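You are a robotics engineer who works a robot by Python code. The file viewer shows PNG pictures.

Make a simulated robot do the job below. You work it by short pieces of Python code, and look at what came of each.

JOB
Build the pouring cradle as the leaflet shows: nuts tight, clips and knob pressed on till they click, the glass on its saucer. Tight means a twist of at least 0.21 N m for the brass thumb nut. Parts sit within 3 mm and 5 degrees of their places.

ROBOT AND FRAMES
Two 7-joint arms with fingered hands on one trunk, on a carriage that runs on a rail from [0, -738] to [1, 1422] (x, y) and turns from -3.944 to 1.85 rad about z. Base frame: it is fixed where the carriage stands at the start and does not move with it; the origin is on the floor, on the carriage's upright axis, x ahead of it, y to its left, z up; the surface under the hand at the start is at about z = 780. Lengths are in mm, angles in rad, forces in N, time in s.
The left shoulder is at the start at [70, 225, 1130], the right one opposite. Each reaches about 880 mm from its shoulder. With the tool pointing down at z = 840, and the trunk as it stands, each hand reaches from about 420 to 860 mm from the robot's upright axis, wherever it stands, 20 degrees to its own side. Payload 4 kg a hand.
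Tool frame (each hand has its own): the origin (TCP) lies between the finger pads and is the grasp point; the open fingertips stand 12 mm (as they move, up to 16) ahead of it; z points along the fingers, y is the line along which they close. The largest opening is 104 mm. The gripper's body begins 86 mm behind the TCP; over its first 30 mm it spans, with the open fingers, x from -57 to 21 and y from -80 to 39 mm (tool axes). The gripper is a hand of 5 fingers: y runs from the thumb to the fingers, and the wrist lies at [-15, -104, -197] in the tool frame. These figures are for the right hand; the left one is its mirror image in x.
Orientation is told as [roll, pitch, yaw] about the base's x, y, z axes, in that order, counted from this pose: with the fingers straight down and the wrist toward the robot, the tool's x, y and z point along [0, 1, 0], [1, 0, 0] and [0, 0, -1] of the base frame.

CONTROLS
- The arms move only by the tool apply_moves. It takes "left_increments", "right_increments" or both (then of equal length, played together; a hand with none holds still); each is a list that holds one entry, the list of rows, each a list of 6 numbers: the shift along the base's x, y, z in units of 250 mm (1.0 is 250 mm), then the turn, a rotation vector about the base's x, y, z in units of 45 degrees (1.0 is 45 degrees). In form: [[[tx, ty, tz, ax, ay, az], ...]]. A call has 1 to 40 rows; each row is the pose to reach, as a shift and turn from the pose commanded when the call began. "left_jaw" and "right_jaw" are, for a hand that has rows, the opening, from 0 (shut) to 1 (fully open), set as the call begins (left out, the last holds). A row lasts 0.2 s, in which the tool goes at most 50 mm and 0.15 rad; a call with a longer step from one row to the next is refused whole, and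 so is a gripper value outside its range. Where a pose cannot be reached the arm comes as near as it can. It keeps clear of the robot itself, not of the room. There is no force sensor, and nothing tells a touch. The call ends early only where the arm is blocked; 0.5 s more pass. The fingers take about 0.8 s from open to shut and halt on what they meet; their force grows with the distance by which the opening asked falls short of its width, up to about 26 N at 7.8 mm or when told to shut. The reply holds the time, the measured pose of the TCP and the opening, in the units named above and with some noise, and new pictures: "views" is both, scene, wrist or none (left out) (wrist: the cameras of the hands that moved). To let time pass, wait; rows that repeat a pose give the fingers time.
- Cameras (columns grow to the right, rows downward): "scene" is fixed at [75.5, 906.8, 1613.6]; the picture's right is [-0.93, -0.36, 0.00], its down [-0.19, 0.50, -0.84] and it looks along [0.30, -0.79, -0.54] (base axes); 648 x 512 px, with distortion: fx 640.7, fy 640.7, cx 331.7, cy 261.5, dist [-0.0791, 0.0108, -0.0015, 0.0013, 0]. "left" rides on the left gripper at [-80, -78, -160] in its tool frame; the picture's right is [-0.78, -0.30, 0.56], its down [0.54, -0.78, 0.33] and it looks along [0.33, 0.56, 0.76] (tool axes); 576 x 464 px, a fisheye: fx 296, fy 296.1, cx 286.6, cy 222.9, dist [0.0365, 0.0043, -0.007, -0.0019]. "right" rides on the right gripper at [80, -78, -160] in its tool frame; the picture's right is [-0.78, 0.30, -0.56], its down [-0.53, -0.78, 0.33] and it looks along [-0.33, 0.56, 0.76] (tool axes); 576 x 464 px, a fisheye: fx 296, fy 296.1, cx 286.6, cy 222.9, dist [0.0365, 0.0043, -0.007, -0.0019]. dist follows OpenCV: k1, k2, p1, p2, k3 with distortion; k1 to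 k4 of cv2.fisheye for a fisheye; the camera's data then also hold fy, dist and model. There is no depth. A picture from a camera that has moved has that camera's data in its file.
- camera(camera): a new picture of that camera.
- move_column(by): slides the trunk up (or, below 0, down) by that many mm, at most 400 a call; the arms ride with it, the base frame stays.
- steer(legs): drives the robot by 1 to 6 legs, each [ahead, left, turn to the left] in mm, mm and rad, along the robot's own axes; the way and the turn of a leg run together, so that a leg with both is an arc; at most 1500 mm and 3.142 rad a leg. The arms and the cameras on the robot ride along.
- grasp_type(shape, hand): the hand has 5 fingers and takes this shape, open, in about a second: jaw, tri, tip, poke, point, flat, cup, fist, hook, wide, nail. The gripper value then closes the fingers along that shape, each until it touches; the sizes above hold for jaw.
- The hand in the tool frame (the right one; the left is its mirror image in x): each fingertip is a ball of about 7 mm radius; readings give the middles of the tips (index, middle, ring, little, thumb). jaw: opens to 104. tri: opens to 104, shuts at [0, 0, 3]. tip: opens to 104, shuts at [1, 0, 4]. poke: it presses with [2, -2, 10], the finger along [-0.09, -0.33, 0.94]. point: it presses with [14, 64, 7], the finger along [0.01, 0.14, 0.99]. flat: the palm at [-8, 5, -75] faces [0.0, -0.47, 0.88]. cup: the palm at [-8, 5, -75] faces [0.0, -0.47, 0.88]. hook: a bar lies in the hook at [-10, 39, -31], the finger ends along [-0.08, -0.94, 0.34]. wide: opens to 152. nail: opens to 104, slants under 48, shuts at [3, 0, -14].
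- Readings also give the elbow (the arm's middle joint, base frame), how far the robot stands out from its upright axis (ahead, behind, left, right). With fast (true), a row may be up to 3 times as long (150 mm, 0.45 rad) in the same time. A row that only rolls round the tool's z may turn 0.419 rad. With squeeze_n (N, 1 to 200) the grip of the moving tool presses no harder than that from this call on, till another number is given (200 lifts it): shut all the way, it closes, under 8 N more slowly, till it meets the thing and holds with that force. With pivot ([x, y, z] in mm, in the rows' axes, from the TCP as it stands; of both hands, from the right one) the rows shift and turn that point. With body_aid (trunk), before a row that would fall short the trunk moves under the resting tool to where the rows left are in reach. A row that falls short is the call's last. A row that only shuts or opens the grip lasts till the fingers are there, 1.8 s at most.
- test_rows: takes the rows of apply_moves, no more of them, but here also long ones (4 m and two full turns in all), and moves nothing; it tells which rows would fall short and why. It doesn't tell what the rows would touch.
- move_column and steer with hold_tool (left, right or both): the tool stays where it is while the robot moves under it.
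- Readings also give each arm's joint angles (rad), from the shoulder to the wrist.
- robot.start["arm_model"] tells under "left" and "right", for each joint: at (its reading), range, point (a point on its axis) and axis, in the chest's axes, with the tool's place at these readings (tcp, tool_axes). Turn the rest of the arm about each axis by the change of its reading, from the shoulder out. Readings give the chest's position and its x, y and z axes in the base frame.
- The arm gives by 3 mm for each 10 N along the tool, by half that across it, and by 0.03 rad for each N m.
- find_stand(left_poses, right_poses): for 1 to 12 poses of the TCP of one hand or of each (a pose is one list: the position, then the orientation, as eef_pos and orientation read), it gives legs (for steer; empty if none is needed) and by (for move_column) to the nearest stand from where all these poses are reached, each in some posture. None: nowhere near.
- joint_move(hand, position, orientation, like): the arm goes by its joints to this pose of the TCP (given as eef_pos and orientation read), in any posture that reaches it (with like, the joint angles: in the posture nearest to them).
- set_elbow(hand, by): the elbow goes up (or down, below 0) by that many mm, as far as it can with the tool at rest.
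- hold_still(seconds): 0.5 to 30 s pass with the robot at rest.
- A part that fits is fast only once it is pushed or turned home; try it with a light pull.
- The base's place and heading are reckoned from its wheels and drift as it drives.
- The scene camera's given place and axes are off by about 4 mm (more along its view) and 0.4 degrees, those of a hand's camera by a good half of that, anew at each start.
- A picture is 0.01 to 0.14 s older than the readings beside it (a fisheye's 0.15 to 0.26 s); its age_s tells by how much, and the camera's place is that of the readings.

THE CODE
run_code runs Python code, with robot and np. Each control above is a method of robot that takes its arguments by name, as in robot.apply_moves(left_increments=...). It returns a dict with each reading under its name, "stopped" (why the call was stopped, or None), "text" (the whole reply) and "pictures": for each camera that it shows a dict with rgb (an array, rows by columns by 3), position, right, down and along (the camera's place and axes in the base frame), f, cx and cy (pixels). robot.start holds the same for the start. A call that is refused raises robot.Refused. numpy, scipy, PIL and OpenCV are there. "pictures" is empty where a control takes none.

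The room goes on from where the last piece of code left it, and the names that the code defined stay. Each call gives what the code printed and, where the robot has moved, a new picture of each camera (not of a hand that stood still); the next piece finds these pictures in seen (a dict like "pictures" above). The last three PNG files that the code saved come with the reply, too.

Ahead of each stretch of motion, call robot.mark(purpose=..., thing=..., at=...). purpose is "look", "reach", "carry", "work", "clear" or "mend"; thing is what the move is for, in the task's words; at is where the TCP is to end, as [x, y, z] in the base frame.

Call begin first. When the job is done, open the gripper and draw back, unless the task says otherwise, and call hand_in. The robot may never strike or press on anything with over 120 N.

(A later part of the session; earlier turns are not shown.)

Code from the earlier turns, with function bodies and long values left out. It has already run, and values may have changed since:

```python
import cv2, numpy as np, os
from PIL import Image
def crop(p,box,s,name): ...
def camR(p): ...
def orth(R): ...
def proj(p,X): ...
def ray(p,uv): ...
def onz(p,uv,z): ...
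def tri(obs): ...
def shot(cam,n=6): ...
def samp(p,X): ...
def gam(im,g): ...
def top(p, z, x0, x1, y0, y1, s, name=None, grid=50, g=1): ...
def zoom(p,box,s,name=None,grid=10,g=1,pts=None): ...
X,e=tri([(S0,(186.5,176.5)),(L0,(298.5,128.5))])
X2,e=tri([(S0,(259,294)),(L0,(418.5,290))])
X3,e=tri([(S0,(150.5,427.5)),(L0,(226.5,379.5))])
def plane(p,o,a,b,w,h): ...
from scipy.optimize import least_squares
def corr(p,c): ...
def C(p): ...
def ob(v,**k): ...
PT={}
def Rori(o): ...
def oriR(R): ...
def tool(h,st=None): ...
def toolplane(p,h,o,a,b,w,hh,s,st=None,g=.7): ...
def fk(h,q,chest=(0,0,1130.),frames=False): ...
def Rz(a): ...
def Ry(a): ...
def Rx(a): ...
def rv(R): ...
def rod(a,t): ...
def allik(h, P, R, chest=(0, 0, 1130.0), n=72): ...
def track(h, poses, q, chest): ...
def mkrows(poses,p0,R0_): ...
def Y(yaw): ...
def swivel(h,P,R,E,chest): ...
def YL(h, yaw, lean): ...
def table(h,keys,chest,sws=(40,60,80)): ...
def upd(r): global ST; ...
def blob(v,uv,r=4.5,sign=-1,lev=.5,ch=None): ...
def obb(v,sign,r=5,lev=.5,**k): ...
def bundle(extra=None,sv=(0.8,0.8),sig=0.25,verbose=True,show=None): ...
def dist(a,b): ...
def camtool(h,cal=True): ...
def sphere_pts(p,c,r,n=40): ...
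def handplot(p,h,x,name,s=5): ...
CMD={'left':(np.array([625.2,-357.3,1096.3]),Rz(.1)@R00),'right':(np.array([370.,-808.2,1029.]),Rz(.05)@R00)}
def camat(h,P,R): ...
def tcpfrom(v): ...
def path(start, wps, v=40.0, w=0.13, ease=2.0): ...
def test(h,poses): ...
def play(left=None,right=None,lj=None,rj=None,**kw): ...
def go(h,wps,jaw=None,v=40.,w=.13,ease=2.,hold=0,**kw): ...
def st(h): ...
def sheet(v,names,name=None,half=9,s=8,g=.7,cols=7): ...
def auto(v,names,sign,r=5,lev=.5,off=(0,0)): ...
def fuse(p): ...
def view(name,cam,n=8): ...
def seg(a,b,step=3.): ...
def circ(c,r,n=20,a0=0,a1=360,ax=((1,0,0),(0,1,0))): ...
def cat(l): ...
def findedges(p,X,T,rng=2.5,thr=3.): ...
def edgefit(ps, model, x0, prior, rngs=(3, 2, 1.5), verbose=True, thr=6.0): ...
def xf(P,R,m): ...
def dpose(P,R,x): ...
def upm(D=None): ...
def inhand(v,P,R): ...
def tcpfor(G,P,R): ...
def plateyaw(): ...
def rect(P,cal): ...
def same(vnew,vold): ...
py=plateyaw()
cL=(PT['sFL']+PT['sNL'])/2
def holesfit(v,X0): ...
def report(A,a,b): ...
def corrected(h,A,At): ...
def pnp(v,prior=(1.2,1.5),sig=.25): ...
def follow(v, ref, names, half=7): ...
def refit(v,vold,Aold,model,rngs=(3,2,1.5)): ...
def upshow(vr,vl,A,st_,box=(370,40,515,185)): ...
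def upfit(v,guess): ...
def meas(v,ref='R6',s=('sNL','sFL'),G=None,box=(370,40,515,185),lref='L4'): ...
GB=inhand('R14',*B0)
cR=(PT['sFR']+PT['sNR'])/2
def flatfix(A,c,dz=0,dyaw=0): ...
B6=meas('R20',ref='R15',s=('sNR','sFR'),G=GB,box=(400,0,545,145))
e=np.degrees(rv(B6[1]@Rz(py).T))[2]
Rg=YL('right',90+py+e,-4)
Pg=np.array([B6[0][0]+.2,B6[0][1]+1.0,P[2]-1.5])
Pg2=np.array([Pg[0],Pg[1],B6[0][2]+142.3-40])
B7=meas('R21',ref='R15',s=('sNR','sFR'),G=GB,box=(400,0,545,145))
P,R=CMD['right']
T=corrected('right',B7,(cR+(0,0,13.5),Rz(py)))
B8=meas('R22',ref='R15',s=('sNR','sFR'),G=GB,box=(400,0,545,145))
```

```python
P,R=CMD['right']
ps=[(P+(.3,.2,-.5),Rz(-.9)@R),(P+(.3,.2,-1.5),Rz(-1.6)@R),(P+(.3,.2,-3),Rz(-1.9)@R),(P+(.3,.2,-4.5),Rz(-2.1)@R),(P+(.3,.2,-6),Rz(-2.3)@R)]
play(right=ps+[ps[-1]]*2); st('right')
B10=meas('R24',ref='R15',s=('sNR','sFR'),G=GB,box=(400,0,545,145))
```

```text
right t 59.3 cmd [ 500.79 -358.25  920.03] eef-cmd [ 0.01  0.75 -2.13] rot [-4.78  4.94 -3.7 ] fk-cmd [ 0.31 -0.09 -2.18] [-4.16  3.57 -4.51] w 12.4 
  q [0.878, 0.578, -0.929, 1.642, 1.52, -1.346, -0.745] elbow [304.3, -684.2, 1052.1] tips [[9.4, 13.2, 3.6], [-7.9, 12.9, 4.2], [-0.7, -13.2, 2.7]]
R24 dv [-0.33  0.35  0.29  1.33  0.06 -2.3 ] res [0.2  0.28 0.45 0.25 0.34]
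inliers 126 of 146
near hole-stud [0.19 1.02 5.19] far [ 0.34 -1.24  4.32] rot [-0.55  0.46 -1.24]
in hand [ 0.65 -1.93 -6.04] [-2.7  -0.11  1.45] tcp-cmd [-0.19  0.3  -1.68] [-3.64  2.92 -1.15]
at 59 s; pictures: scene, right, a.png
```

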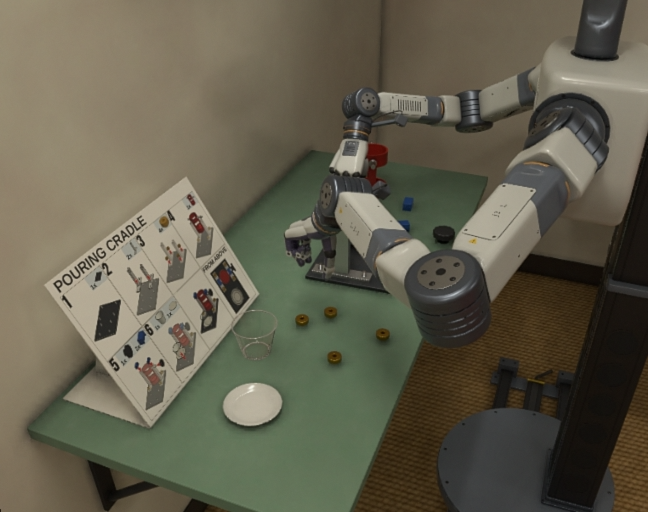

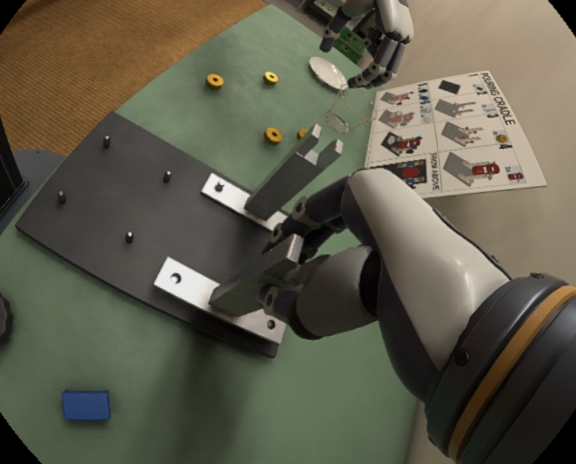

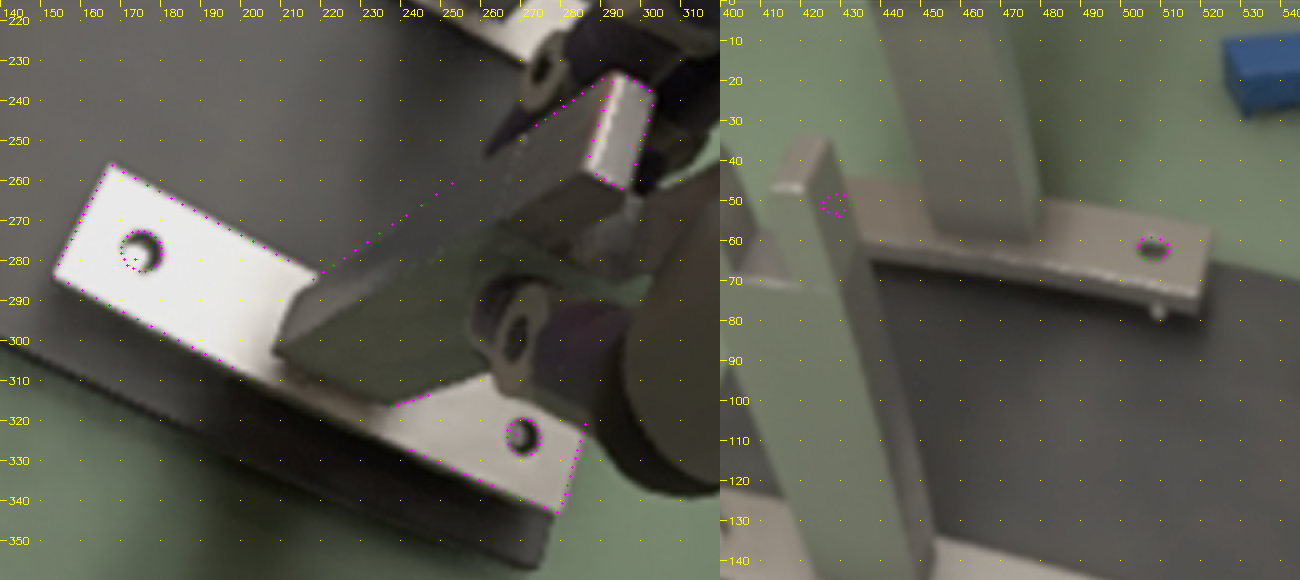

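```python
P,R=CMD['right']
go('right',[(P+(-.2,0,-18.5),Rz(1.1)@R)],v=7,ease=1); st('right')
P,R=CMD['right']
robot.mark(purpose='clear',thing='second upright',at=[450,-560,860])
go('right',[(P+(0,0,.5),R,.4),(P+(0,0,70),R,30)],jaw=.45,ease=1)
Ro=(np.array([450,-560,860.]),YL('right',50,0))
ps=path(CMD['right'],[(np.array([475,-470,975.]),YL('right',72,-2)),Ro]); print(test('right',ps))
play(right=ps+[ps[-1]]); st('right')
view('R25','right'); view('L8','left'); same('L8','L4')
```

```text
right t 60.5 cmd [ 500.59 -358.25  901.53] eef-cmd [0.21 0.05 1.17] rot [-2.78  1.9   2.02] fk-cmd [ 0.52 -0.6   1.17] [-2.52  2.78 -0.39] w 12.2 
  q [0.873, 0.578, -0.958, 1.614, 1.532, -1.323, -0.796] elbow [304.1, -684.9, 1049.7] tips [[8.6, 13.1, 3.3], [-7.9, 12.9, 4.2], [1.1, -12.5, 2.9]]
every row is in reach
right t 65.3 cmd [ 450. -560.  860.] eef-cmd [-1.2 -1.7  1.5] rot [-0.64 -0.77  1.34] fk-cmd [-0.38 -0.84 -0.42] [ 0.08 -0.04 -0.46] w 46.3 
  q [0.408, 1.23, -0.775, 1.995, 1.325, -0.777, -0.307] elbow [134.2, -829.6, 1118.8] tips [[9.2, 31.2, 3.9], [-7.9, 31.2, 4.1], [0.5, -31.6, 3.0]]
at 65 s; pictures: scene, right
```

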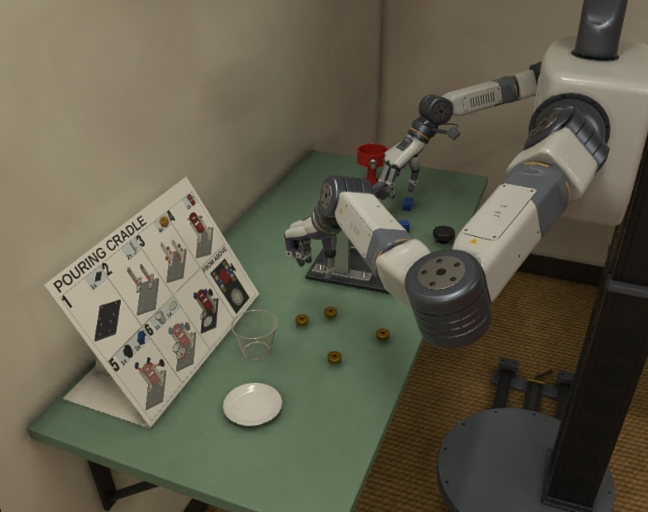

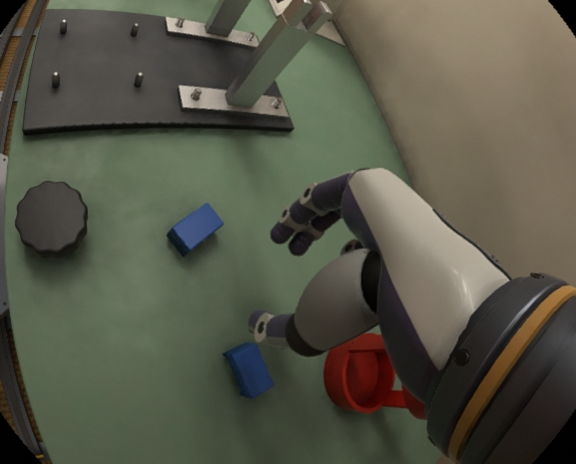

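```python
follow('R25','R13',['gFL','gFR','gNL','gNR']); ob('R25',cFR=(293.5,126.3)) if False else None
pnp('R25')
for n in ('n1','n2','n3','n4'):
    c=PT[n]; x=edgefit([C('L4')],lambda x,i:circ(c+(x[0],x[1],-1.5),x[2],24),[0,0,14],[2,2,3],verbose=False); print(n,x)
def circfit(obs,x0):
    t=np.linspace(0,2*np.pi,720)
    def f(x):
        r=[]
        for v,uv in obs:
            U=proj(C(v),np.c_[x[0]+x[3]*np.cos(t),x[1]+x[3]*np.sin(t),x[2]+0*t]); r+=[np.linalg.norm(U-u,axis=1).min() for u in np.array(uv,float)]
        return np.array(r)
    s=least_squares(f,x0,diff_step=1e-4); print(s.x,np.abs(s.fun).max()); return s.x
t1=zoom(C('R4'),(165,10,245,90),7,g=.8); t2=zoom(C('L1'),(290,345,370,425),7,g=.8)
t3=zoom(C('L4'),(195,384,275,464),7,g=.8); t4=zoom(C('R6'),(290,70,370,150),7,g=.8)
Image.fromarray(np.vstack([np.hstack([t1,t2]),np.hstack([t3,t4])])).save('a.png')
zoom(C('R25'),(150,0,310,140),6,'b.png',g=.7,pts=[PT[k] for k in ('sNL','sFL','sNR','sFR')])
```

```text
lost gFL 0.84
R25 dv [-0.79 -1.93 -0.61  1.04 -0.47 -0.36] res [0.13 0.24 0.32]
n1 [ 0.7   0.12 13.64]
n2 [ 0.26 -0.17 13.37]
n3 [ 0.02  0.28 13.43]
n4 [-0.14  0.11 13.32]
at 65 s; pictures: a.png, b.png
```

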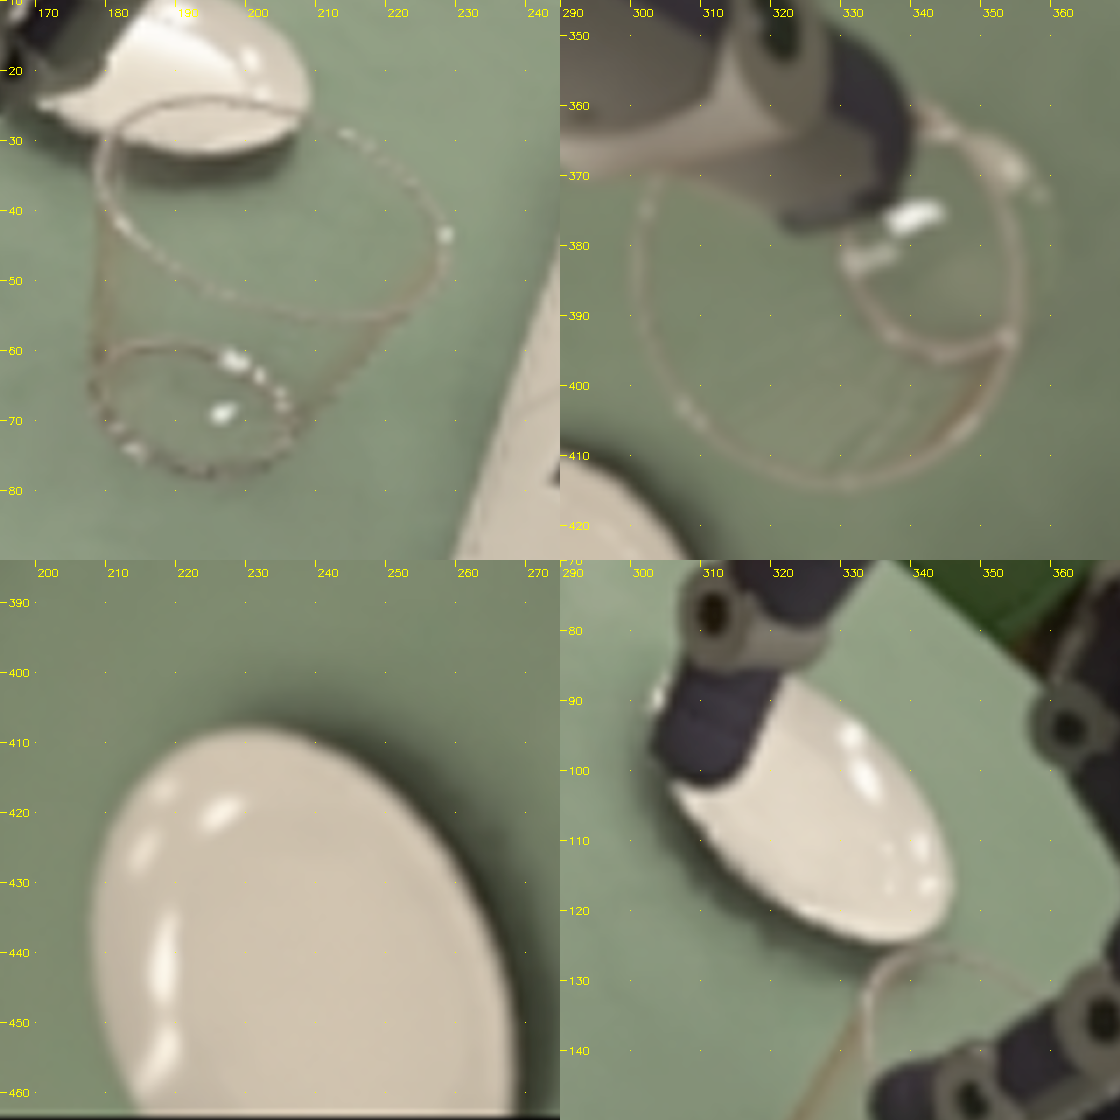

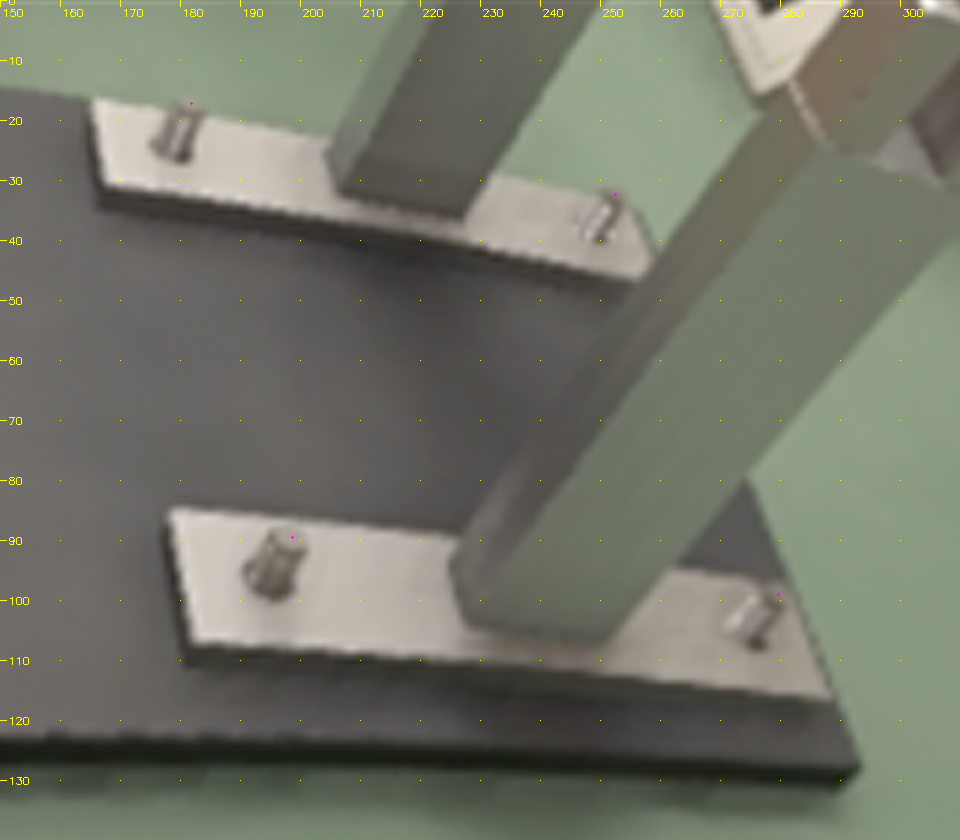

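```python
GL=circfit([('R4',[(179,36),(182,42),(197,52),(215,55.5),(228.5,43),(214,29),(196,24),(184,27)]),('L1',[(301,385),(307.5,403),(330,414),(348,406),(355.5,387),(350,368)]),('S1',[(252.5,310),(277,322),(255,338),(233,331),(270,313)])],[565,60,848,48])
GLb=circfit([('R4',[(178.5,66),(184,74),(195,77.5),(205.5,68),(198,61),(188,59)]),('L1',[(330.7,381),(337,393),(346,395.7),(354,393)]),('S1',[(242.3,351),(256,341.5),(269,349),(255,358.6)])],[565,60,785,28])
SA=edgefit([C('S1'),C('L4'),C('L1')],lambda x,i:circ(x[:3],x[3],60),[503,200,795,53],[9,9,9,9],rngs=(6,5,4,3,2,1.5))
def tipoff(R,z=3.6): return R@np.array([0,0,z])
def nutpose(c,zc,R): return np.array([c[0],c[1],zc])-tipoff(R),R
ZT=781.
Rn=YL('left',-32,-8); G1=nutpose(PT['n1'],ZT+9,Rn); print(G1[0])
robot.mark(purpose='reach',thing='brass thumb nut 1',at=list(G1[0]))
ps=path(CMD['left'],[(G1[0]+(0,0,28),Rn)],v=35); 
pl=nutpose(PT['sFL'],830,Rn)
print(test('left',ps+[G1,(G1[0]+(0,0,50),Rn),pl]+[nutpose(PT['sFL'],815,YL('left',y,-8)) for y in (-32,-60,-90,-110,-130)]))
play(left=ps+[ps[-1]],lj=42/102); st('left'); view('L9','left');
```

```text
[563.64  61.9  849.46  43.7 ] 0.5343565779433084
[563.42  62.16 782.96  26.27] 0.47371803918670596
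fit [500.5  203.   792.97  52.06] sd [0.12 0.11 0.12 0.08] n 147 med 0.07 out 0
[513.67 -49.58 793.56]
every row is in reach
left t 66.9 cmd [513.67 -49.58 821.56] eef-cmd [-1.47 -0.92 -1.16] rot [-1.69 -0.12 -1.5 ] fk-cmd [ 0.13 -1.25 -2.14] [-3.48  0.73 -0.37] w 41.3 
  q [0.656, 1.035, -1.054, 1.778, 1.154, -0.71, 0.127] elbow [193.3, 221.8, 1086.8] tips [[-8.6, 27.6, 4.3], [9.2, 27.9, 4.1], [-0.1, -28.5, 2.8]]
at 67 s; pictures: scene, left
```

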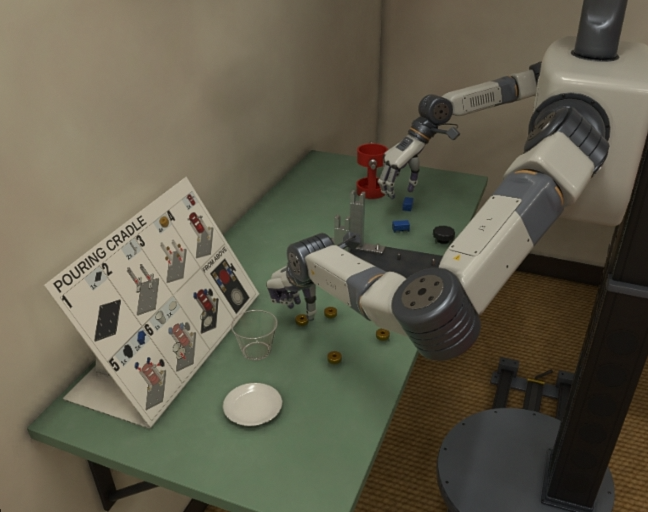

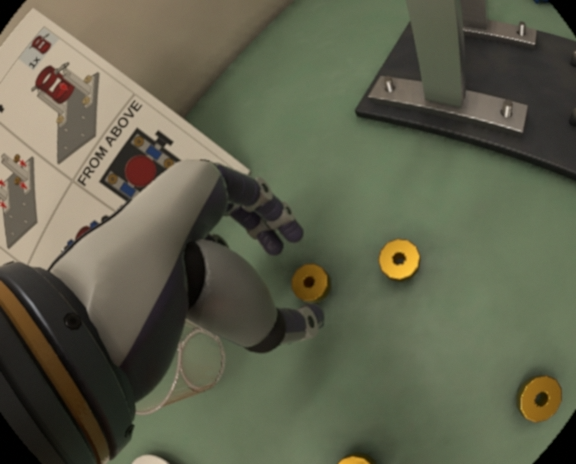

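```python
auto('L9',['n1','n2','n4'],-1,r=9)
pnp('L9')
t1=zoom(C('L9'),(270,205,430,345),4,g=.7,pts=[PT['n1'],PT['n2']])
t2=zoom(C('L9'),(350,15,540,155),4,g=.7,pts=[PT[k] for k in ('sFL','sNL','sNR','cFL')])
Image.fromarray(np.hstack([t1,t2])).save('a.png')
a=X2-X3; b=X2-X; o=X3-b
Image.fromarray(gam(plane(C('L9'),o+a*.72+b*.08,a*.28,b*.92,450,1050),.7)).save('b.png')
Pt,Rt=tcpfrom('L9'); print(Pt-CMD['left'][0],1e3*rv(Rt@CMD['left'][1].T))
```

```text
L9 dv [-1.    0.21 -1.1  -0.28 -0.19 -0.06] res [0.06 0.07 0.06]
[-1.01 -0.83 -0.25] [-3.07  0.84 -0.4 ]
at 67 s; pictures: a.png, b.png
```

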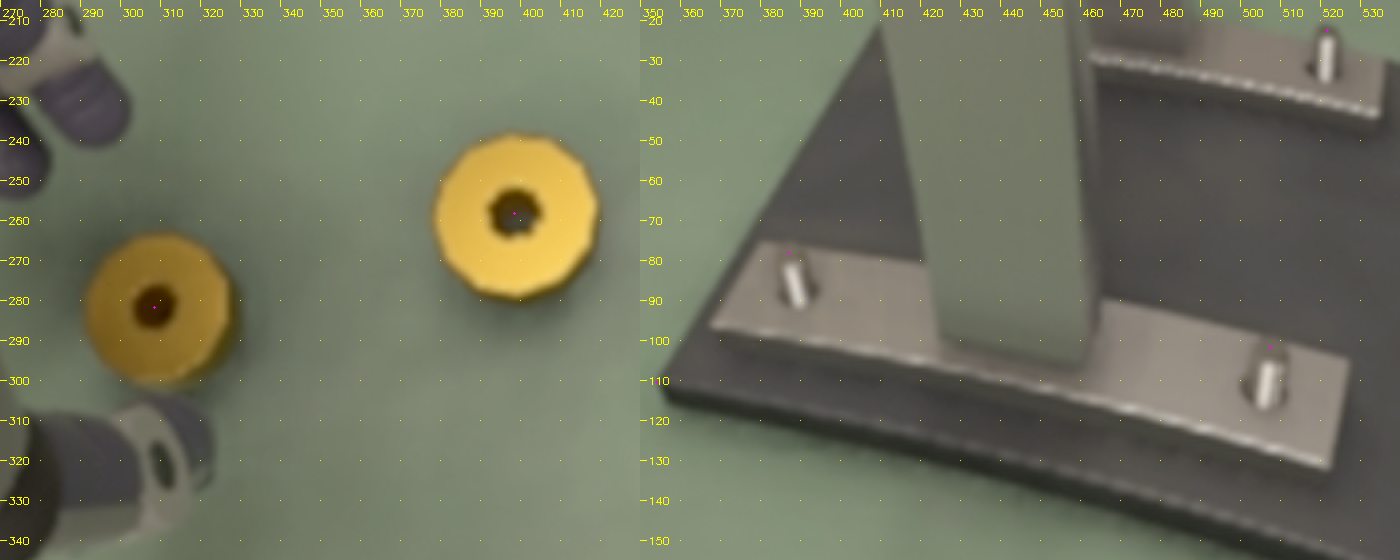

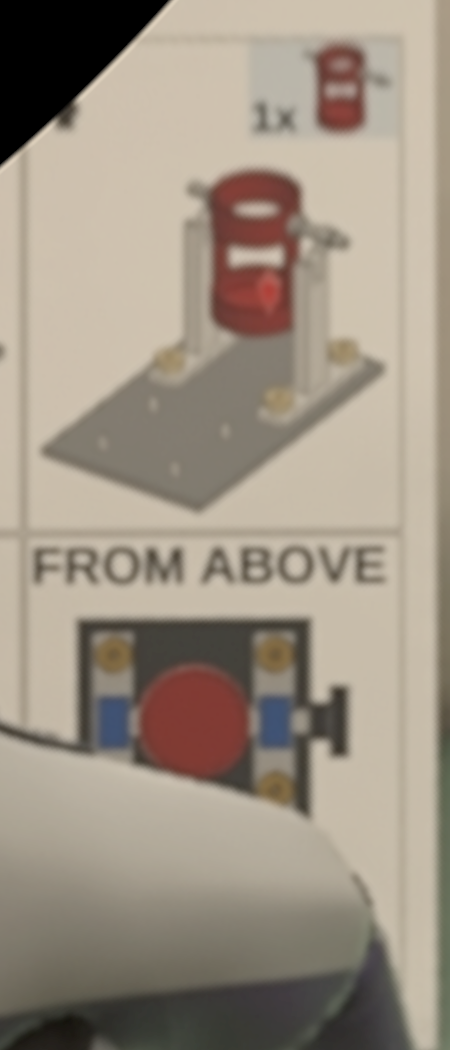

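```python
go('left',[(G1[0]+(.6,.5,.4),Rn)],v=15,ease=1.5)
play(left=[CMD['left']]*3,lj=19/102,squeeze_n=200); st('left'); view('L10','left')
auto('L10',['n2'],-1,r=10); follow('L10','L9',['n4','sFL','sNL'],half=9); pnp('L10')
zoom(C('L10'),(250,215,370,335),7,'a.png',g=.7,pts=np.vstack([PT['n1'],circ(PT['n1'],13.5)[0]]))
Pt,Rt=tcpfrom('L10'); print(Pt-CMD['left'][0],1e3*rv(Rt@CMD['left'][1].T))
```

```text
left t 70.2 cmd [514.27 -49.08 793.96] eef-cmd [-0.47  0.28 -0.06] rot [-1.17  0.73  2.51] fk-cmd [ 0.4   0.29 -1.39] [-1.08 -1.77  0.92] w 21.5 
  q [0.625, 1.005, -1.068, 1.719, 1.141, -0.661, 0.094] elbow [195.9, 214.9, 1077.2] tips [[-9.4, 18.2, 3.7], [8.9, 17.8, 3.1], [-1.3, -17.4, 2.3]]
L10 dv [ 0.17  0.41 -0.89  1.08 -0.05  0.33] res [0.12 0.07 0.22 0.11]
[-0.86 -0.03 -0.18] [-2.01 -0.93  1.25]
at 70 s; pictures: scene, left, a.png
```

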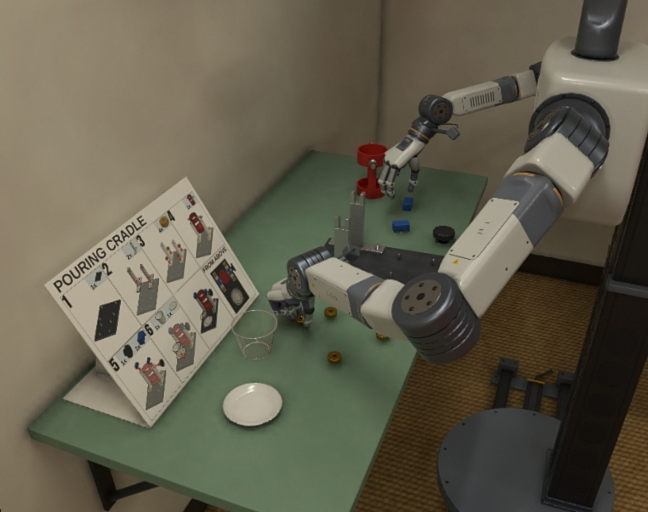

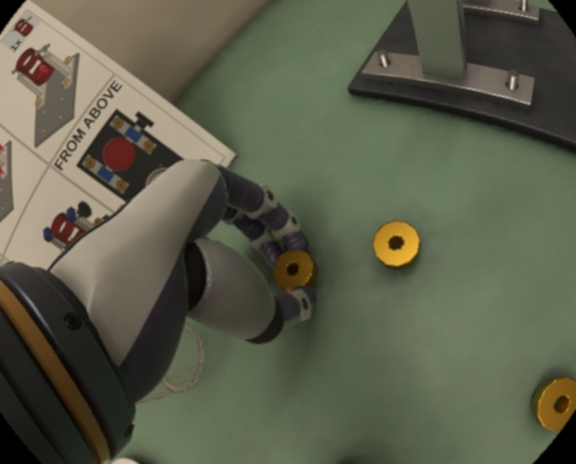

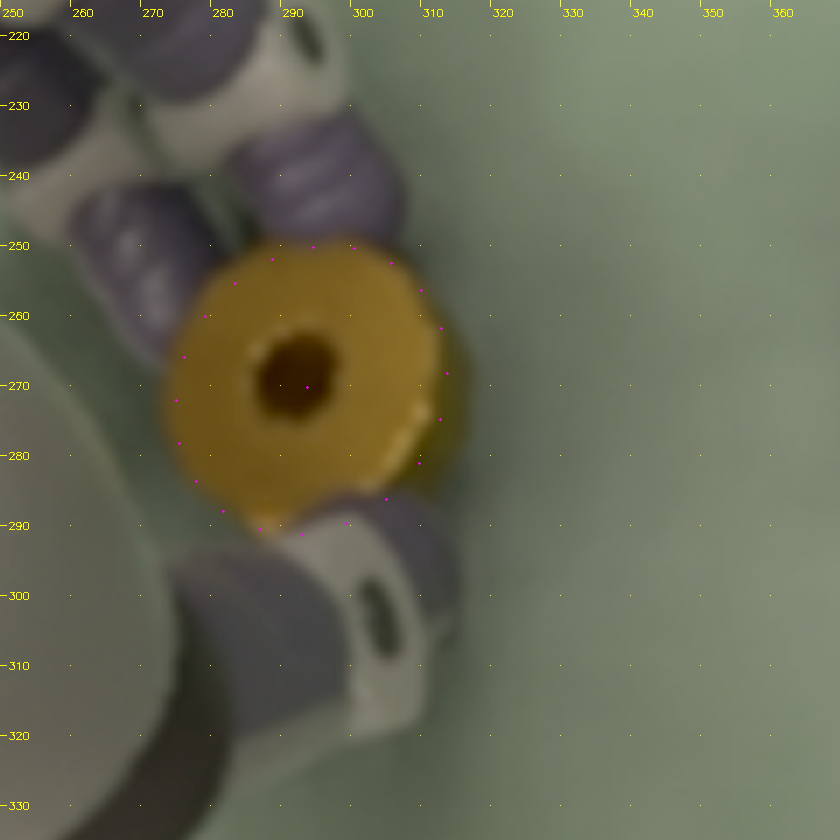

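```python
def handsph(h,yt,shape='tri'):
    S=[]
    def link(a,b,r1,r2,nm,n=5):
        for t in np.linspace(0,1,n): S.append((np.array(a)*(1-t)+np.array(b)*t,r1*(1-t)+r2*t,nm))
    xi=9 if shape=='tri' else 2
    link((xi,yt,3.6),(xi+.5,yt*.85+9,-13),7,9,'idx'); link((xi+.5,yt*.85+9,-13),(xi+1,yt*.55+22,-38),9,10,'idx'); link((xi+1,yt*.55+22,-38),(12,28,-80),10,11,'idx')
    if shape=='tri':
        link((-9,yt,3.6),(-9,yt*.85+14,-13),7,9,'mid'); link((-9,yt*.85+14,-13),(-9,yt*.5+33,-42),9,10,'mid'); link((-9,yt*.5+33,-42),(-8,32,-83),10,11,'mid')
    for x0,x1,dz in ([(-27,-26,0),(-46,-38,-5)]+([] if shape=='tri' else [(-9,-11,2)])):
        link((x0,28,-80),(x0,34,-36+dz),10,10,'curl'); link((x0,34,-36+dz),((x0+x1)/2,8,-33+dz),10,9,'curl'); link(((x0+x1)/2,8,-33+dz),(x1,-8,-52+dz),9,7,'curl')
    for x in (-45,-31,-17,-3,10): link((x,26,-86),(x*.8-3,-45,-120),13,14,'palm',7)
    link((0,-yt,3),(0,-yt*.7-10,-20),7,9.5,'thumb'); link((0,-yt*.7-10,-20),(1,-yt*.4-20,-52),9,11,'thumb'); link((3,-yt*.25-20,-68),(4,-28,-92),16,16,'thumb')
    ax=np.array([0,.6,.8]); e=np.array([0,.8,-.6])
    for t in np.linspace(0,2*np.pi,14,endpoint=False):
        for k in (8,28): S.append((np.array([-15,-55,-133])-k*ax+31*(np.cos(t)*e+np.sin(t)*np.array([1,0,0])),10,'flange'))
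    S.append((np.array([-15,-104,-197.]),62,'wrist')); link((83,-84,-168),(10,-85,-172),20,10,'cam')
    X=np.array([s[0] for s in S],float)
    if h=='left': X[:,0]*=-1
    return X,np.array([s[1] for s in S],float),[s[2] for s in S]
PC=(cL+cR)/2; PC[2]=0
def PF(x,y,z): return PC+Rz(py)@np.array([x,y,z],float)
BOX={'colL':((0,62,872),(16,8,71)),'colR':((0,-62,872),(16,8,71)),'footL':((0,62,796.5),(68,15,4)),'footR':((0,-62,796.5),(68,15,4)),'plate':((-70,0,786.5),(150,90,6)),'table':((0,0,681),(2000,2000,100))}
for k in ('gFL','gFR','gNL','gNR'): BOX[k]=(tuple(Rz(-py)@(PT[k]-PC)-(0,0,8)),(4,4,8))
for k in ('sFL','sFR','sNL','sNR'): BOX[k]=(tuple(Rz(-py)@(PT[k]-PC)-(0,0,6)),(4,4,6))
def clear(h,P,R,yt,shape='tri',skip=(),n=2):
    X,r,nm=handsph(h,yt,shape); Xw=(X@R.T+P-PC)@Rz(py); out=[]
    for k,(c,hs) in BOX.items():
        if k in skip: continue
        d=np.abs(Xw-c)-hs; d=np.linalg.norm(np.clip(d,0,None),axis=1)+np.minimum(d.max(1),0)-r; i=d.argmin(); out.append((round(d[i],1),k,nm[i]))
    return ' '.join('%.1f:%s/%s'%o for o in sorted(out)[:n])
print({k:np.round(v[0],1) for k,v in BOX.items() if k[0] in 'gs'})
for ln in (0,-8,-14):
    print('lean',ln)
    for y in (-10,-20,-30,-40,-110,-120,-130,-140): print(y,clear('left',*nutpose(PT['sFL'],809.5,YL('left',y,ln)),26,skip=('footL','plate','sFL')))
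```

```text
{'gFL': array([-109.1,   41.6,  799.9]), 'gFR': array([-109. ,  -40.6,  799.9]), 'gNL': array([-190.7,   41.7,  799.9]), 'gNR': array([-191.3,  -40.7,  799.9]), 'sFL': array([ 51.9,  62.1, 807.1]), 'sFR': array([ 52. , -62.1, 807.1]), 'sNL': array([-52. ,  62.1, 807.1]), 'sNR': array([-52. , -62.1, 807.1])}
lean 0
-10 -16.4:colL/palm 21.5:table/idx
-20 -10.7:colL/palm 21.5:table/idx
-30 -6.5:colL/palm 21.5:table/idx
-40 -0.7:colL/palm 21.5:table/idx
-110 7.3:colL/palm 21.5:table/idx
-120 2.6:colL/palm 21.5:table/idx
-130 -2.0:colL/idx 21.5:table/idx
-140 -6.2:colL/idx 21.5:table/idx
lean -8
-10 -3.2:colL/thumb 20.2:table/mid
-20 0.9:colL/thumb 20.2:table/mid
-30 5.6:colL/thumb 20.2:table/mid
-40 10.4:colL/thumb 20.2:table/mid
-110 14.4:colL/idx 20.2:table/mid
-120 9.7:colL/idx 20.2:table/mid
-130 4.5:colL/idx 20.2:table/mid
-140 -0.7:colL/idx 20.2:table/mid
lean -14
-10 1.1:colL/thumb 19.3:table/mid
-20 5.1:colL/thumb 19.3:table/mid
-30 8.7:colL/thumb 19.3:table/mid
-40 12.8:colL/thumb 19.3:table/mid
-110 14.5:colL/idx 19.3:table/mid
-120 9.9:colL/idx 19.3:table/mid
-130 5.7:colL/idx 19.3:table/mid
-140 1.1:colL/idx 19.3:table/mid
at 70 s; pictures: none, as the robot has not moved
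```

```python
u=blob('L10',(292.3,269),9,-1); N0=onz(C('L10'),u,PT['n1'][2]); Pt,Rt=tcpfrom('L10'); GN=(Rt.T@(N0-Pt),Rt.T); print(u,N0-PT['n1'],GN[0])
NH=15.
H=tcpfor(GN,PT['sFL']+(0,0,NH+3.5),np.eye(3)); P0_,R0_=CMD['left']
ps=path(CMD['left'],[(P0_+(5,-10,48),R0_,25),(H[0]+(2,8,12),H[1],40),(H[0],H[1],12)])
print(test('left',ps)); print([clear('left',*p,20,n=1) for p in ps[-6:]])
robot.mark(purpose='carry',thing='brass thumb nut 1',at=list(H[0]-(0,0,4)))
play(left=ps+[ps[-1]]); st('left'); view('L11','left'); view('R26','right'); same('R26','R25')
zoom(C('L11'),(250,20,576,380),3.3,'a.png',g=.7,grid=20,pts=[PT[k] for k in ('sFL','sNL','sNR','sFR','gFL','gFR','n2','n4','cFL','cFR')])
zoom(C('R26'),(200,0,300,70),8,'b.png',g=.7,pts=[PT['sFL']])
```

```text
[292.21 269.13] [1.53 0.   0.  ] [-0.25  1.77 -2.1 ]
every row is in reach
['49.0:table/mid', '45.0:plate/idx', '21.7:sFL/idx', '13.7:colL/thumb', '7.3:colL/thumb', '6.0:colL/thumb']
left t 72.6 cmd [ 543.1  -230.34  829.46] eef-cmd [-0.5  -0.66  0.14] rot [2.54 0.6  1.25] fk-cmd [ 0.82  0.06 -0.82] [ 0.76  0.75 -0.36] w 22.2 
  q [0.766, 0.592, -1.115, 1.71, 0.768, -0.956, 0.492] elbow [277.8, 114.7, 1023.1] tips [[-9.4, 18.2, 3.7], [8.9, 17.8, 3.1], [-1.3, -17.4, 2.3]]
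at 73 s; pictures: scene, left, a.png, b.png
```

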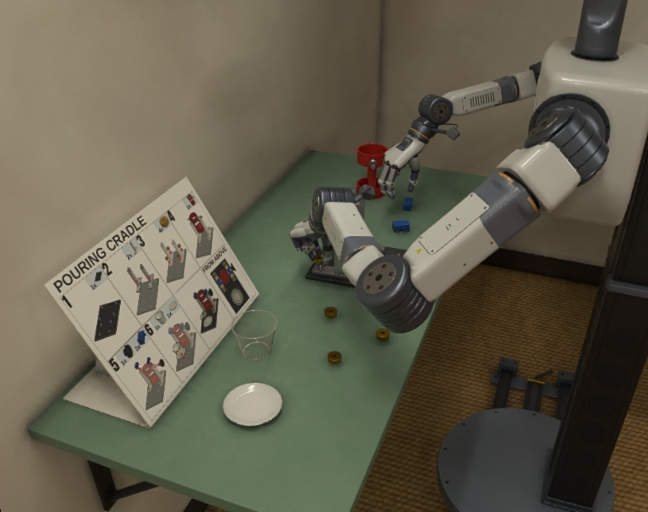

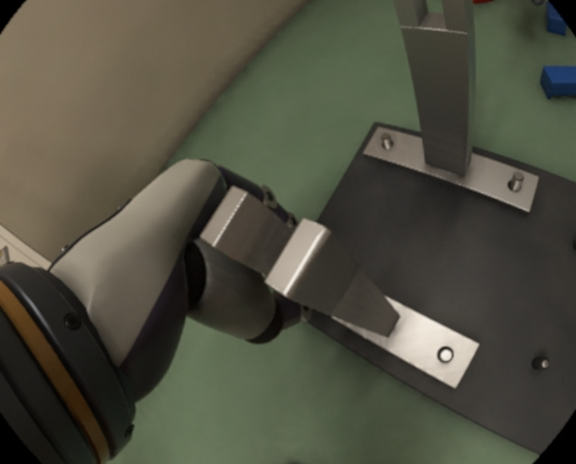

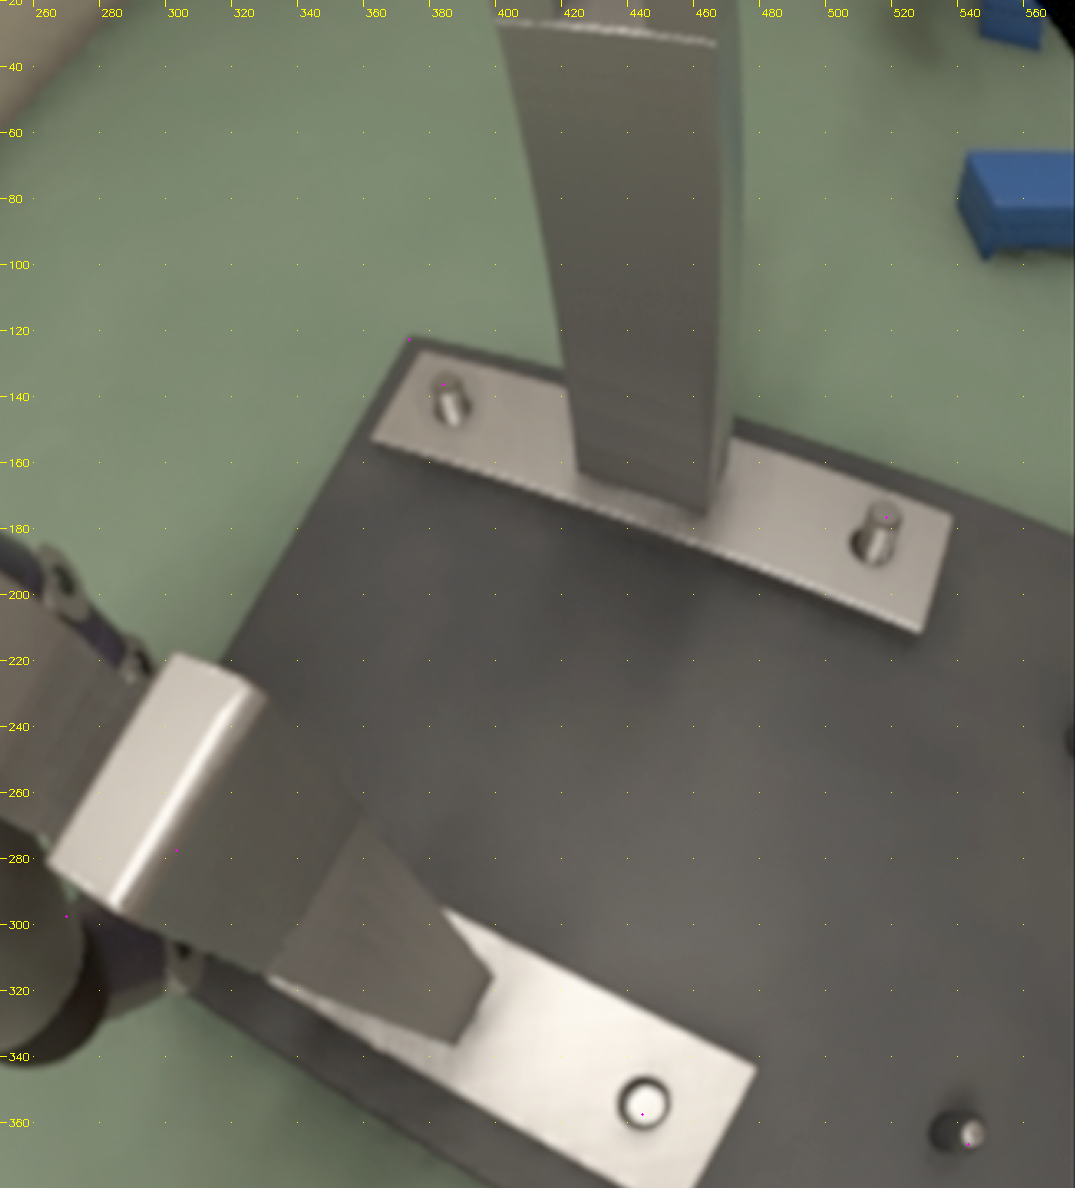

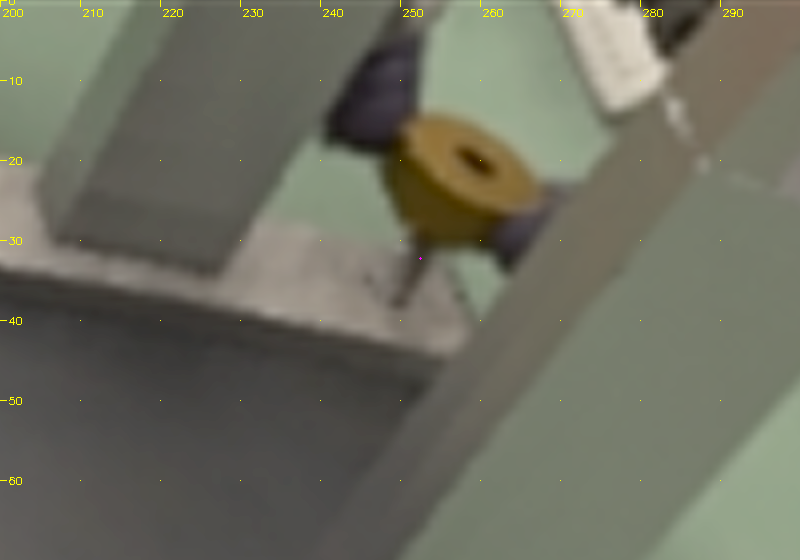

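```python
obb('L11',1,r=7,sNL=(445,354.6)); obb('L11',1,r=5,gFL=(544.5,363.5)); ob('L11',sFR=(385.6,136.3),sNR=(517.8,176.4)); pnp('L11')
view('R26','right',16); follow('R26','R25',['gFL','gFR','gNL','gNR','sNR','sFR','sNL']); pnp('R26')
Pt,Rt=tcpfrom('L11'); N1=Pt+Rt@GN[0]; print('nut-stud',N1-PT['sFL'],'tcp-cmd',Pt-CMD['left'][0])
u=blob('R26',(259.5,19.9),3); print(u,proj(C('R26'),N1), onz(C('R26'),u,N1[2])-N1)
Image.fromarray(np.hstack([zoom(C('R26'),(230,0,290,50),9,g=.7,pts=np.vstack([PT['sFL'],N1,circ(N1,13.5)[0],circ(N1-(0,0,15),13.5,10,120,330)[0]])),sheet('R26',['gFL','gFR','gNL','gNR','sNR','sFR','sNL'],cols=3,half=10,s=7.5 if False else 8)[:450]])).save('a.png')
```

```text
blob moved L11 sNL (445, 354.6) [445.69 354.83]
blob moved L11 gFL (544.5, 363.5) [543.37 364.22]
L11 dv [-1.57  0.54 -1.75 -0.16 -0.02 -0.44] res [0.2  0.2  0.16 0.45]
lost sNL 0.74
R26 dv [-1.29 -0.01  1.39 -0.22 -0.32 -0.2 ] res [0.18 0.16 0.22 0.25 0.07 0.12]
nut-stud [ 0.34  0.7  20.03] tcp-cmd [0.33 0.7  1.53]
[259.53  20.3 ] [260.54  19.59] [-2.37 -2.83  0.  ]
at 73 s; pictures: a.png
```

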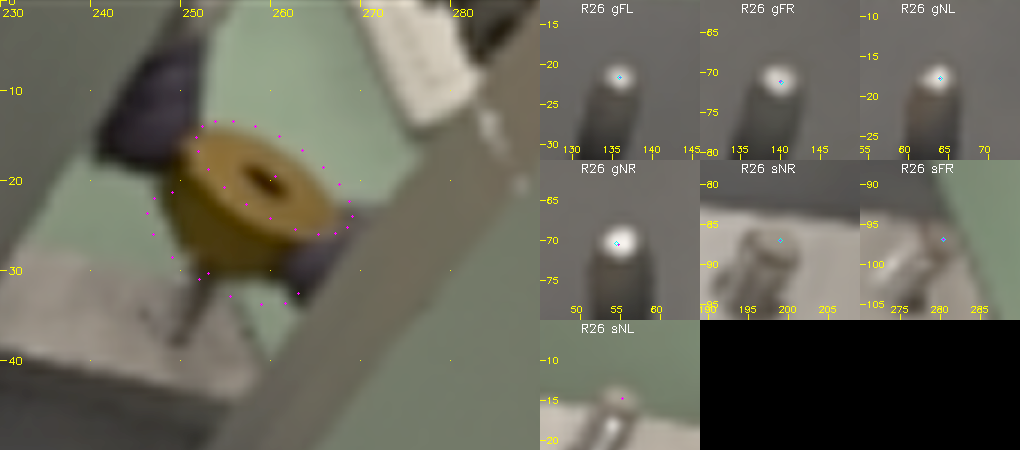

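```python
def nutview(v,c,R=np.eye(3),hh=15,half=16,s=10,pts=True):
    p=C(v); u=proj(p,c-R[:,2]*6).round()
    m=cat([circ((0,0,0),13.5,16),circ((0,0,-hh),13.5,16)])
    return zoom(p,(u[0]-half,u[1]-half,u[0]+half,u[1]+half),s,g=.6,grid=0,pts=xf(c,R,m)[0] if pts else None)
Image.fromarray(np.vstack([np.hstack([nutview('R5',PT['n3']),nutview('R5',PT['n2']),nutview('R13',PT['n4']),nutview('S1',PT['n3'])]),
  np.hstack([nutview('R5',PT['n3'],pts=False),nutview('R5',PT['n2'],pts=False),nutview('R13',PT['n4'],pts=False),nutview('R26',N1,pts=False)])])).save('a.png')
view('S4','scene',16)
zoom(C('S4'),(285,215,345,280),12,'b.png',g=.6,pts=[N1,PT['sFL']])
```

```text
at 73 s; pictures: a.png, b.png
```

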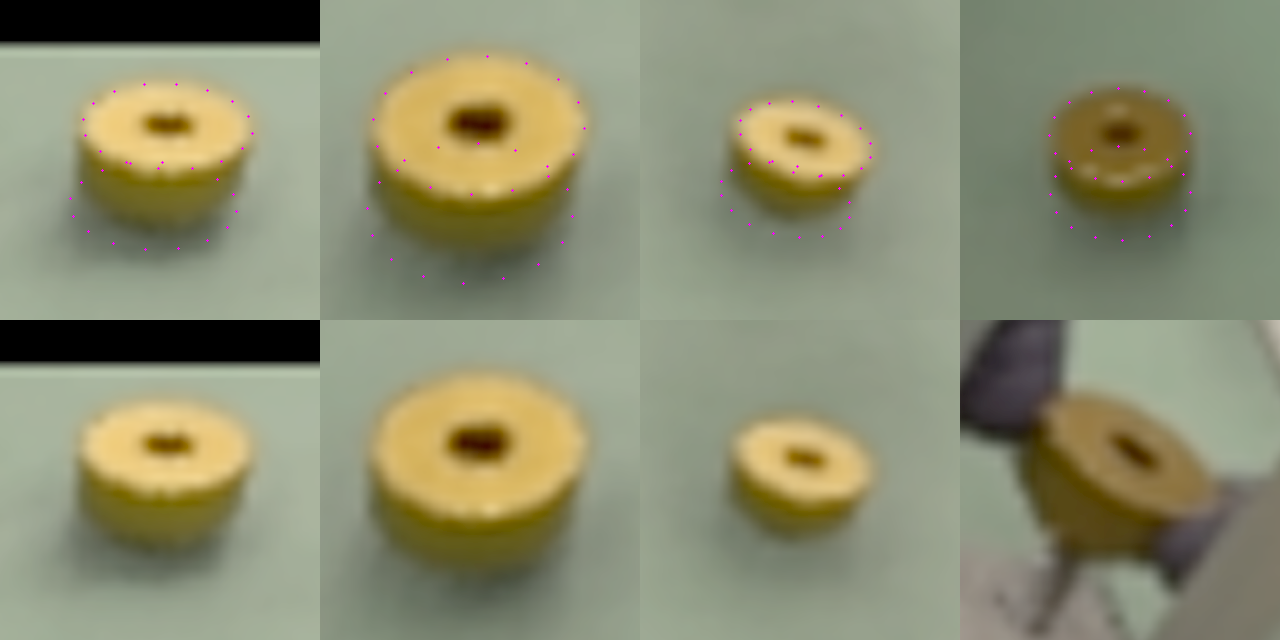

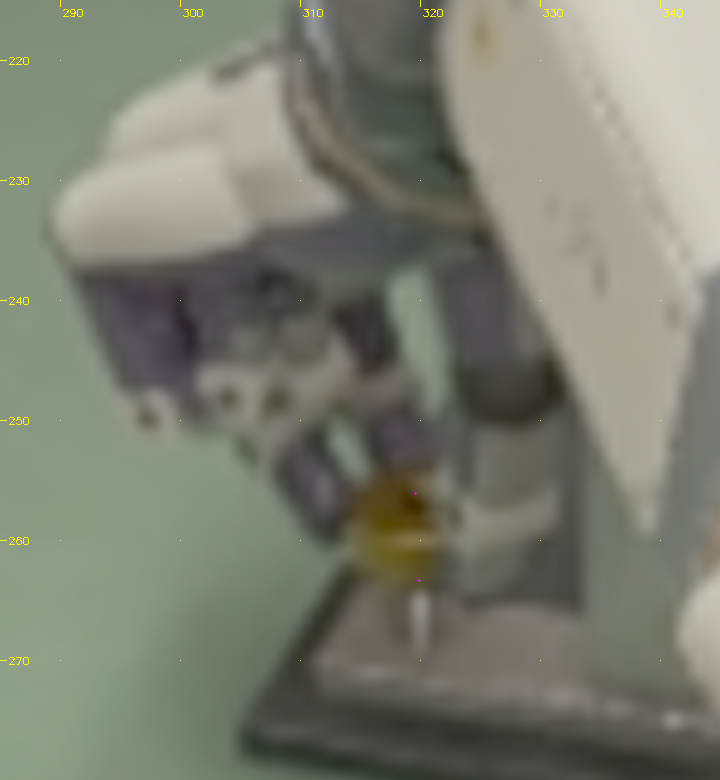

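```python
def nutfit(vs,c,prior=(1,1,1.5,200,200,1),verbose=True,arcs=None):
    m=cat([circ((0,0,-.3),13.7,36)]) if arcs is None else arcs
    x=edgefit([C(v) for v in vs],lambda x,i:xf(*dpose(c,np.eye(3),x),m),[0]*6,prior,rngs=(2,1.5,1.2),verbose=verbose); return dpose(c,np.eye(3),x)
for v,n in (('R5','n3'),('R13','n4'),('R5','n2')): nutfit([v],PT[n])
A=nutfit(['R26'],N1); print(A[0]-PT['sFL'],A[1][:,2])
Image.fromarray(np.hstack([nutview('R26',*A,hh=9,s=16),nutview('R26',A[0],hh=9,s=16)])).save('a.png')
print(tri([(C('R26'),(259.53,20.3)),(C('S4'),(319.6,256.8))])[0]-PT['sFL'], tri([(C('R26'),(259.53,20.3)),(C('L11'),(292.21,269.13))]))
```

```text
fit [ -0.12   0.25  -0.03 -20.27 -16.79   0.  ] sd [ 0.56  0.93  0.6  16.91 25.4   1.  ] n 36 med 0.15 out 0
fit [ -0.2    0.07  -0.15 -19.49 -10.54   0.  ] sd [ 0.54  0.88  0.6  20.77 28.86  1.  ] n 36 med 0.14 out 0
fit [ -0.07   0.51  -0.45 -26.3  -16.98  -0.  ] sd [ 0.51  1.05  0.97 17.1  25.51  1.  ] n 36 med 0.21 out 0
fit [-0.56  0.47 -1.66 -9.17 13.26 -0.  ] sd [ 0.78  1.21  0.7  14.29 18.24  1.  ] n 36 med 0.12 out 1
[-0.22  1.17 18.37] [0.01 0.01 1.  ]
[ 0.05  1.09 18.31] (array([ 545.06, -230.37,  831.66]), [0.6653397350579403, 0.6653397350579688])
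at 73 s; pictures: a.png
```

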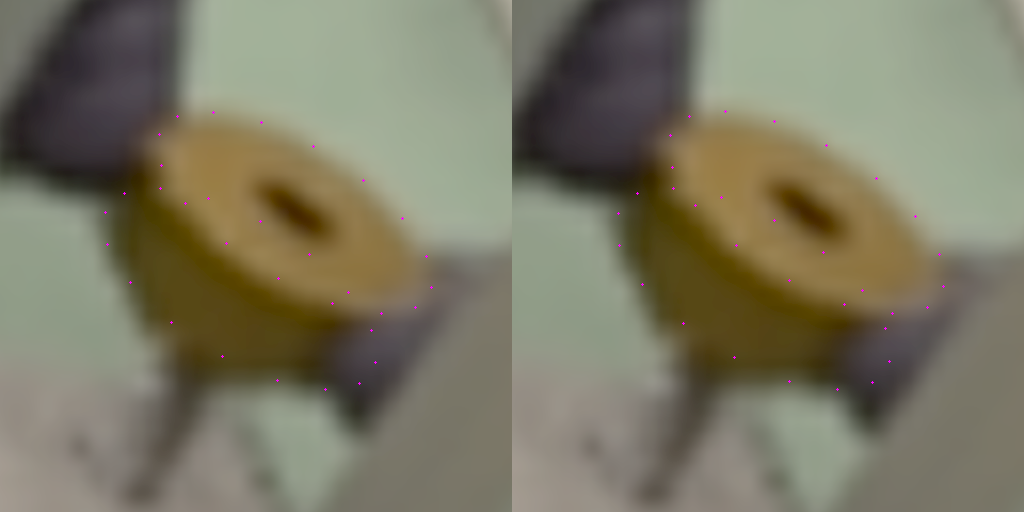

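```python
P,R=CMD['left']
go('left',[(P+(-.15,-.9,-1.5),R),(P+(-.15,-.9,-5.5),R)],v=2,ease=1,hold=2); st('left')
def rnut(v='R27',stud='sFL',z0=16,ref='R26',show=True):
    view(v,'right',12); same(v,ref); s=PT[stud]
    A=nutfit([v],s+(0,0,z0),prior=(.3,.3,4,20,20,1),verbose=False); u=blob(v,proj(C(v),A[0]),3)
    zs=np.arange(-5,25,.05); d=np.linalg.norm(proj(C(v),s+zs[:,None]*(0,0,1))-u,axis=1)
    print('nut top over stud top: edge %.2f hole %.2f (off %.2f px)'%(A[0][2]-s[2],zs[d.argmin()],d.min()))
    if show: Image.fromarray(np.hstack([nutview(v,*A,hh=9,s=12),nutview(v,*A,hh=9,s=12,pts=False)])).save('a.png')
    return A
rnut(); view('L12','left'); follow('L12','L11',['sNL','sNR','sFR','gFL']); pnp('L12'); print(tcpfrom('L12')[0]-CMD['left'][0])
```

```text
left t 73.9 cmd [ 542.95 -231.24  823.96] eef-cmd [ 0.45 -0.16 -0.26] rot [2.54 0.6  1.25] fk-cmd [ 0.85  0.53 -0.43] [ 0.96  0.61 -1.76] w 22.2 
  q [0.759, 0.588, -1.117, 1.7, 0.763, -0.946, 0.487] elbow [276.6, 113.3, 1024.9] tips [[-9.4, 18.2, 3.7], [8.9, 17.8, 3.1], [-1.3, -17.4, 2.3]]
nut top over stud top: edge 13.19 hole 13.15 (off 0.33 px)
L12 dv [-1.08 -0.39 -0.78 -0.36 -0.08 -1.27] res [0.12 0.5  0.32 0.17]
[0.62 0.62 1.18]
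at 74 s; pictures: scene, left, a.png
```

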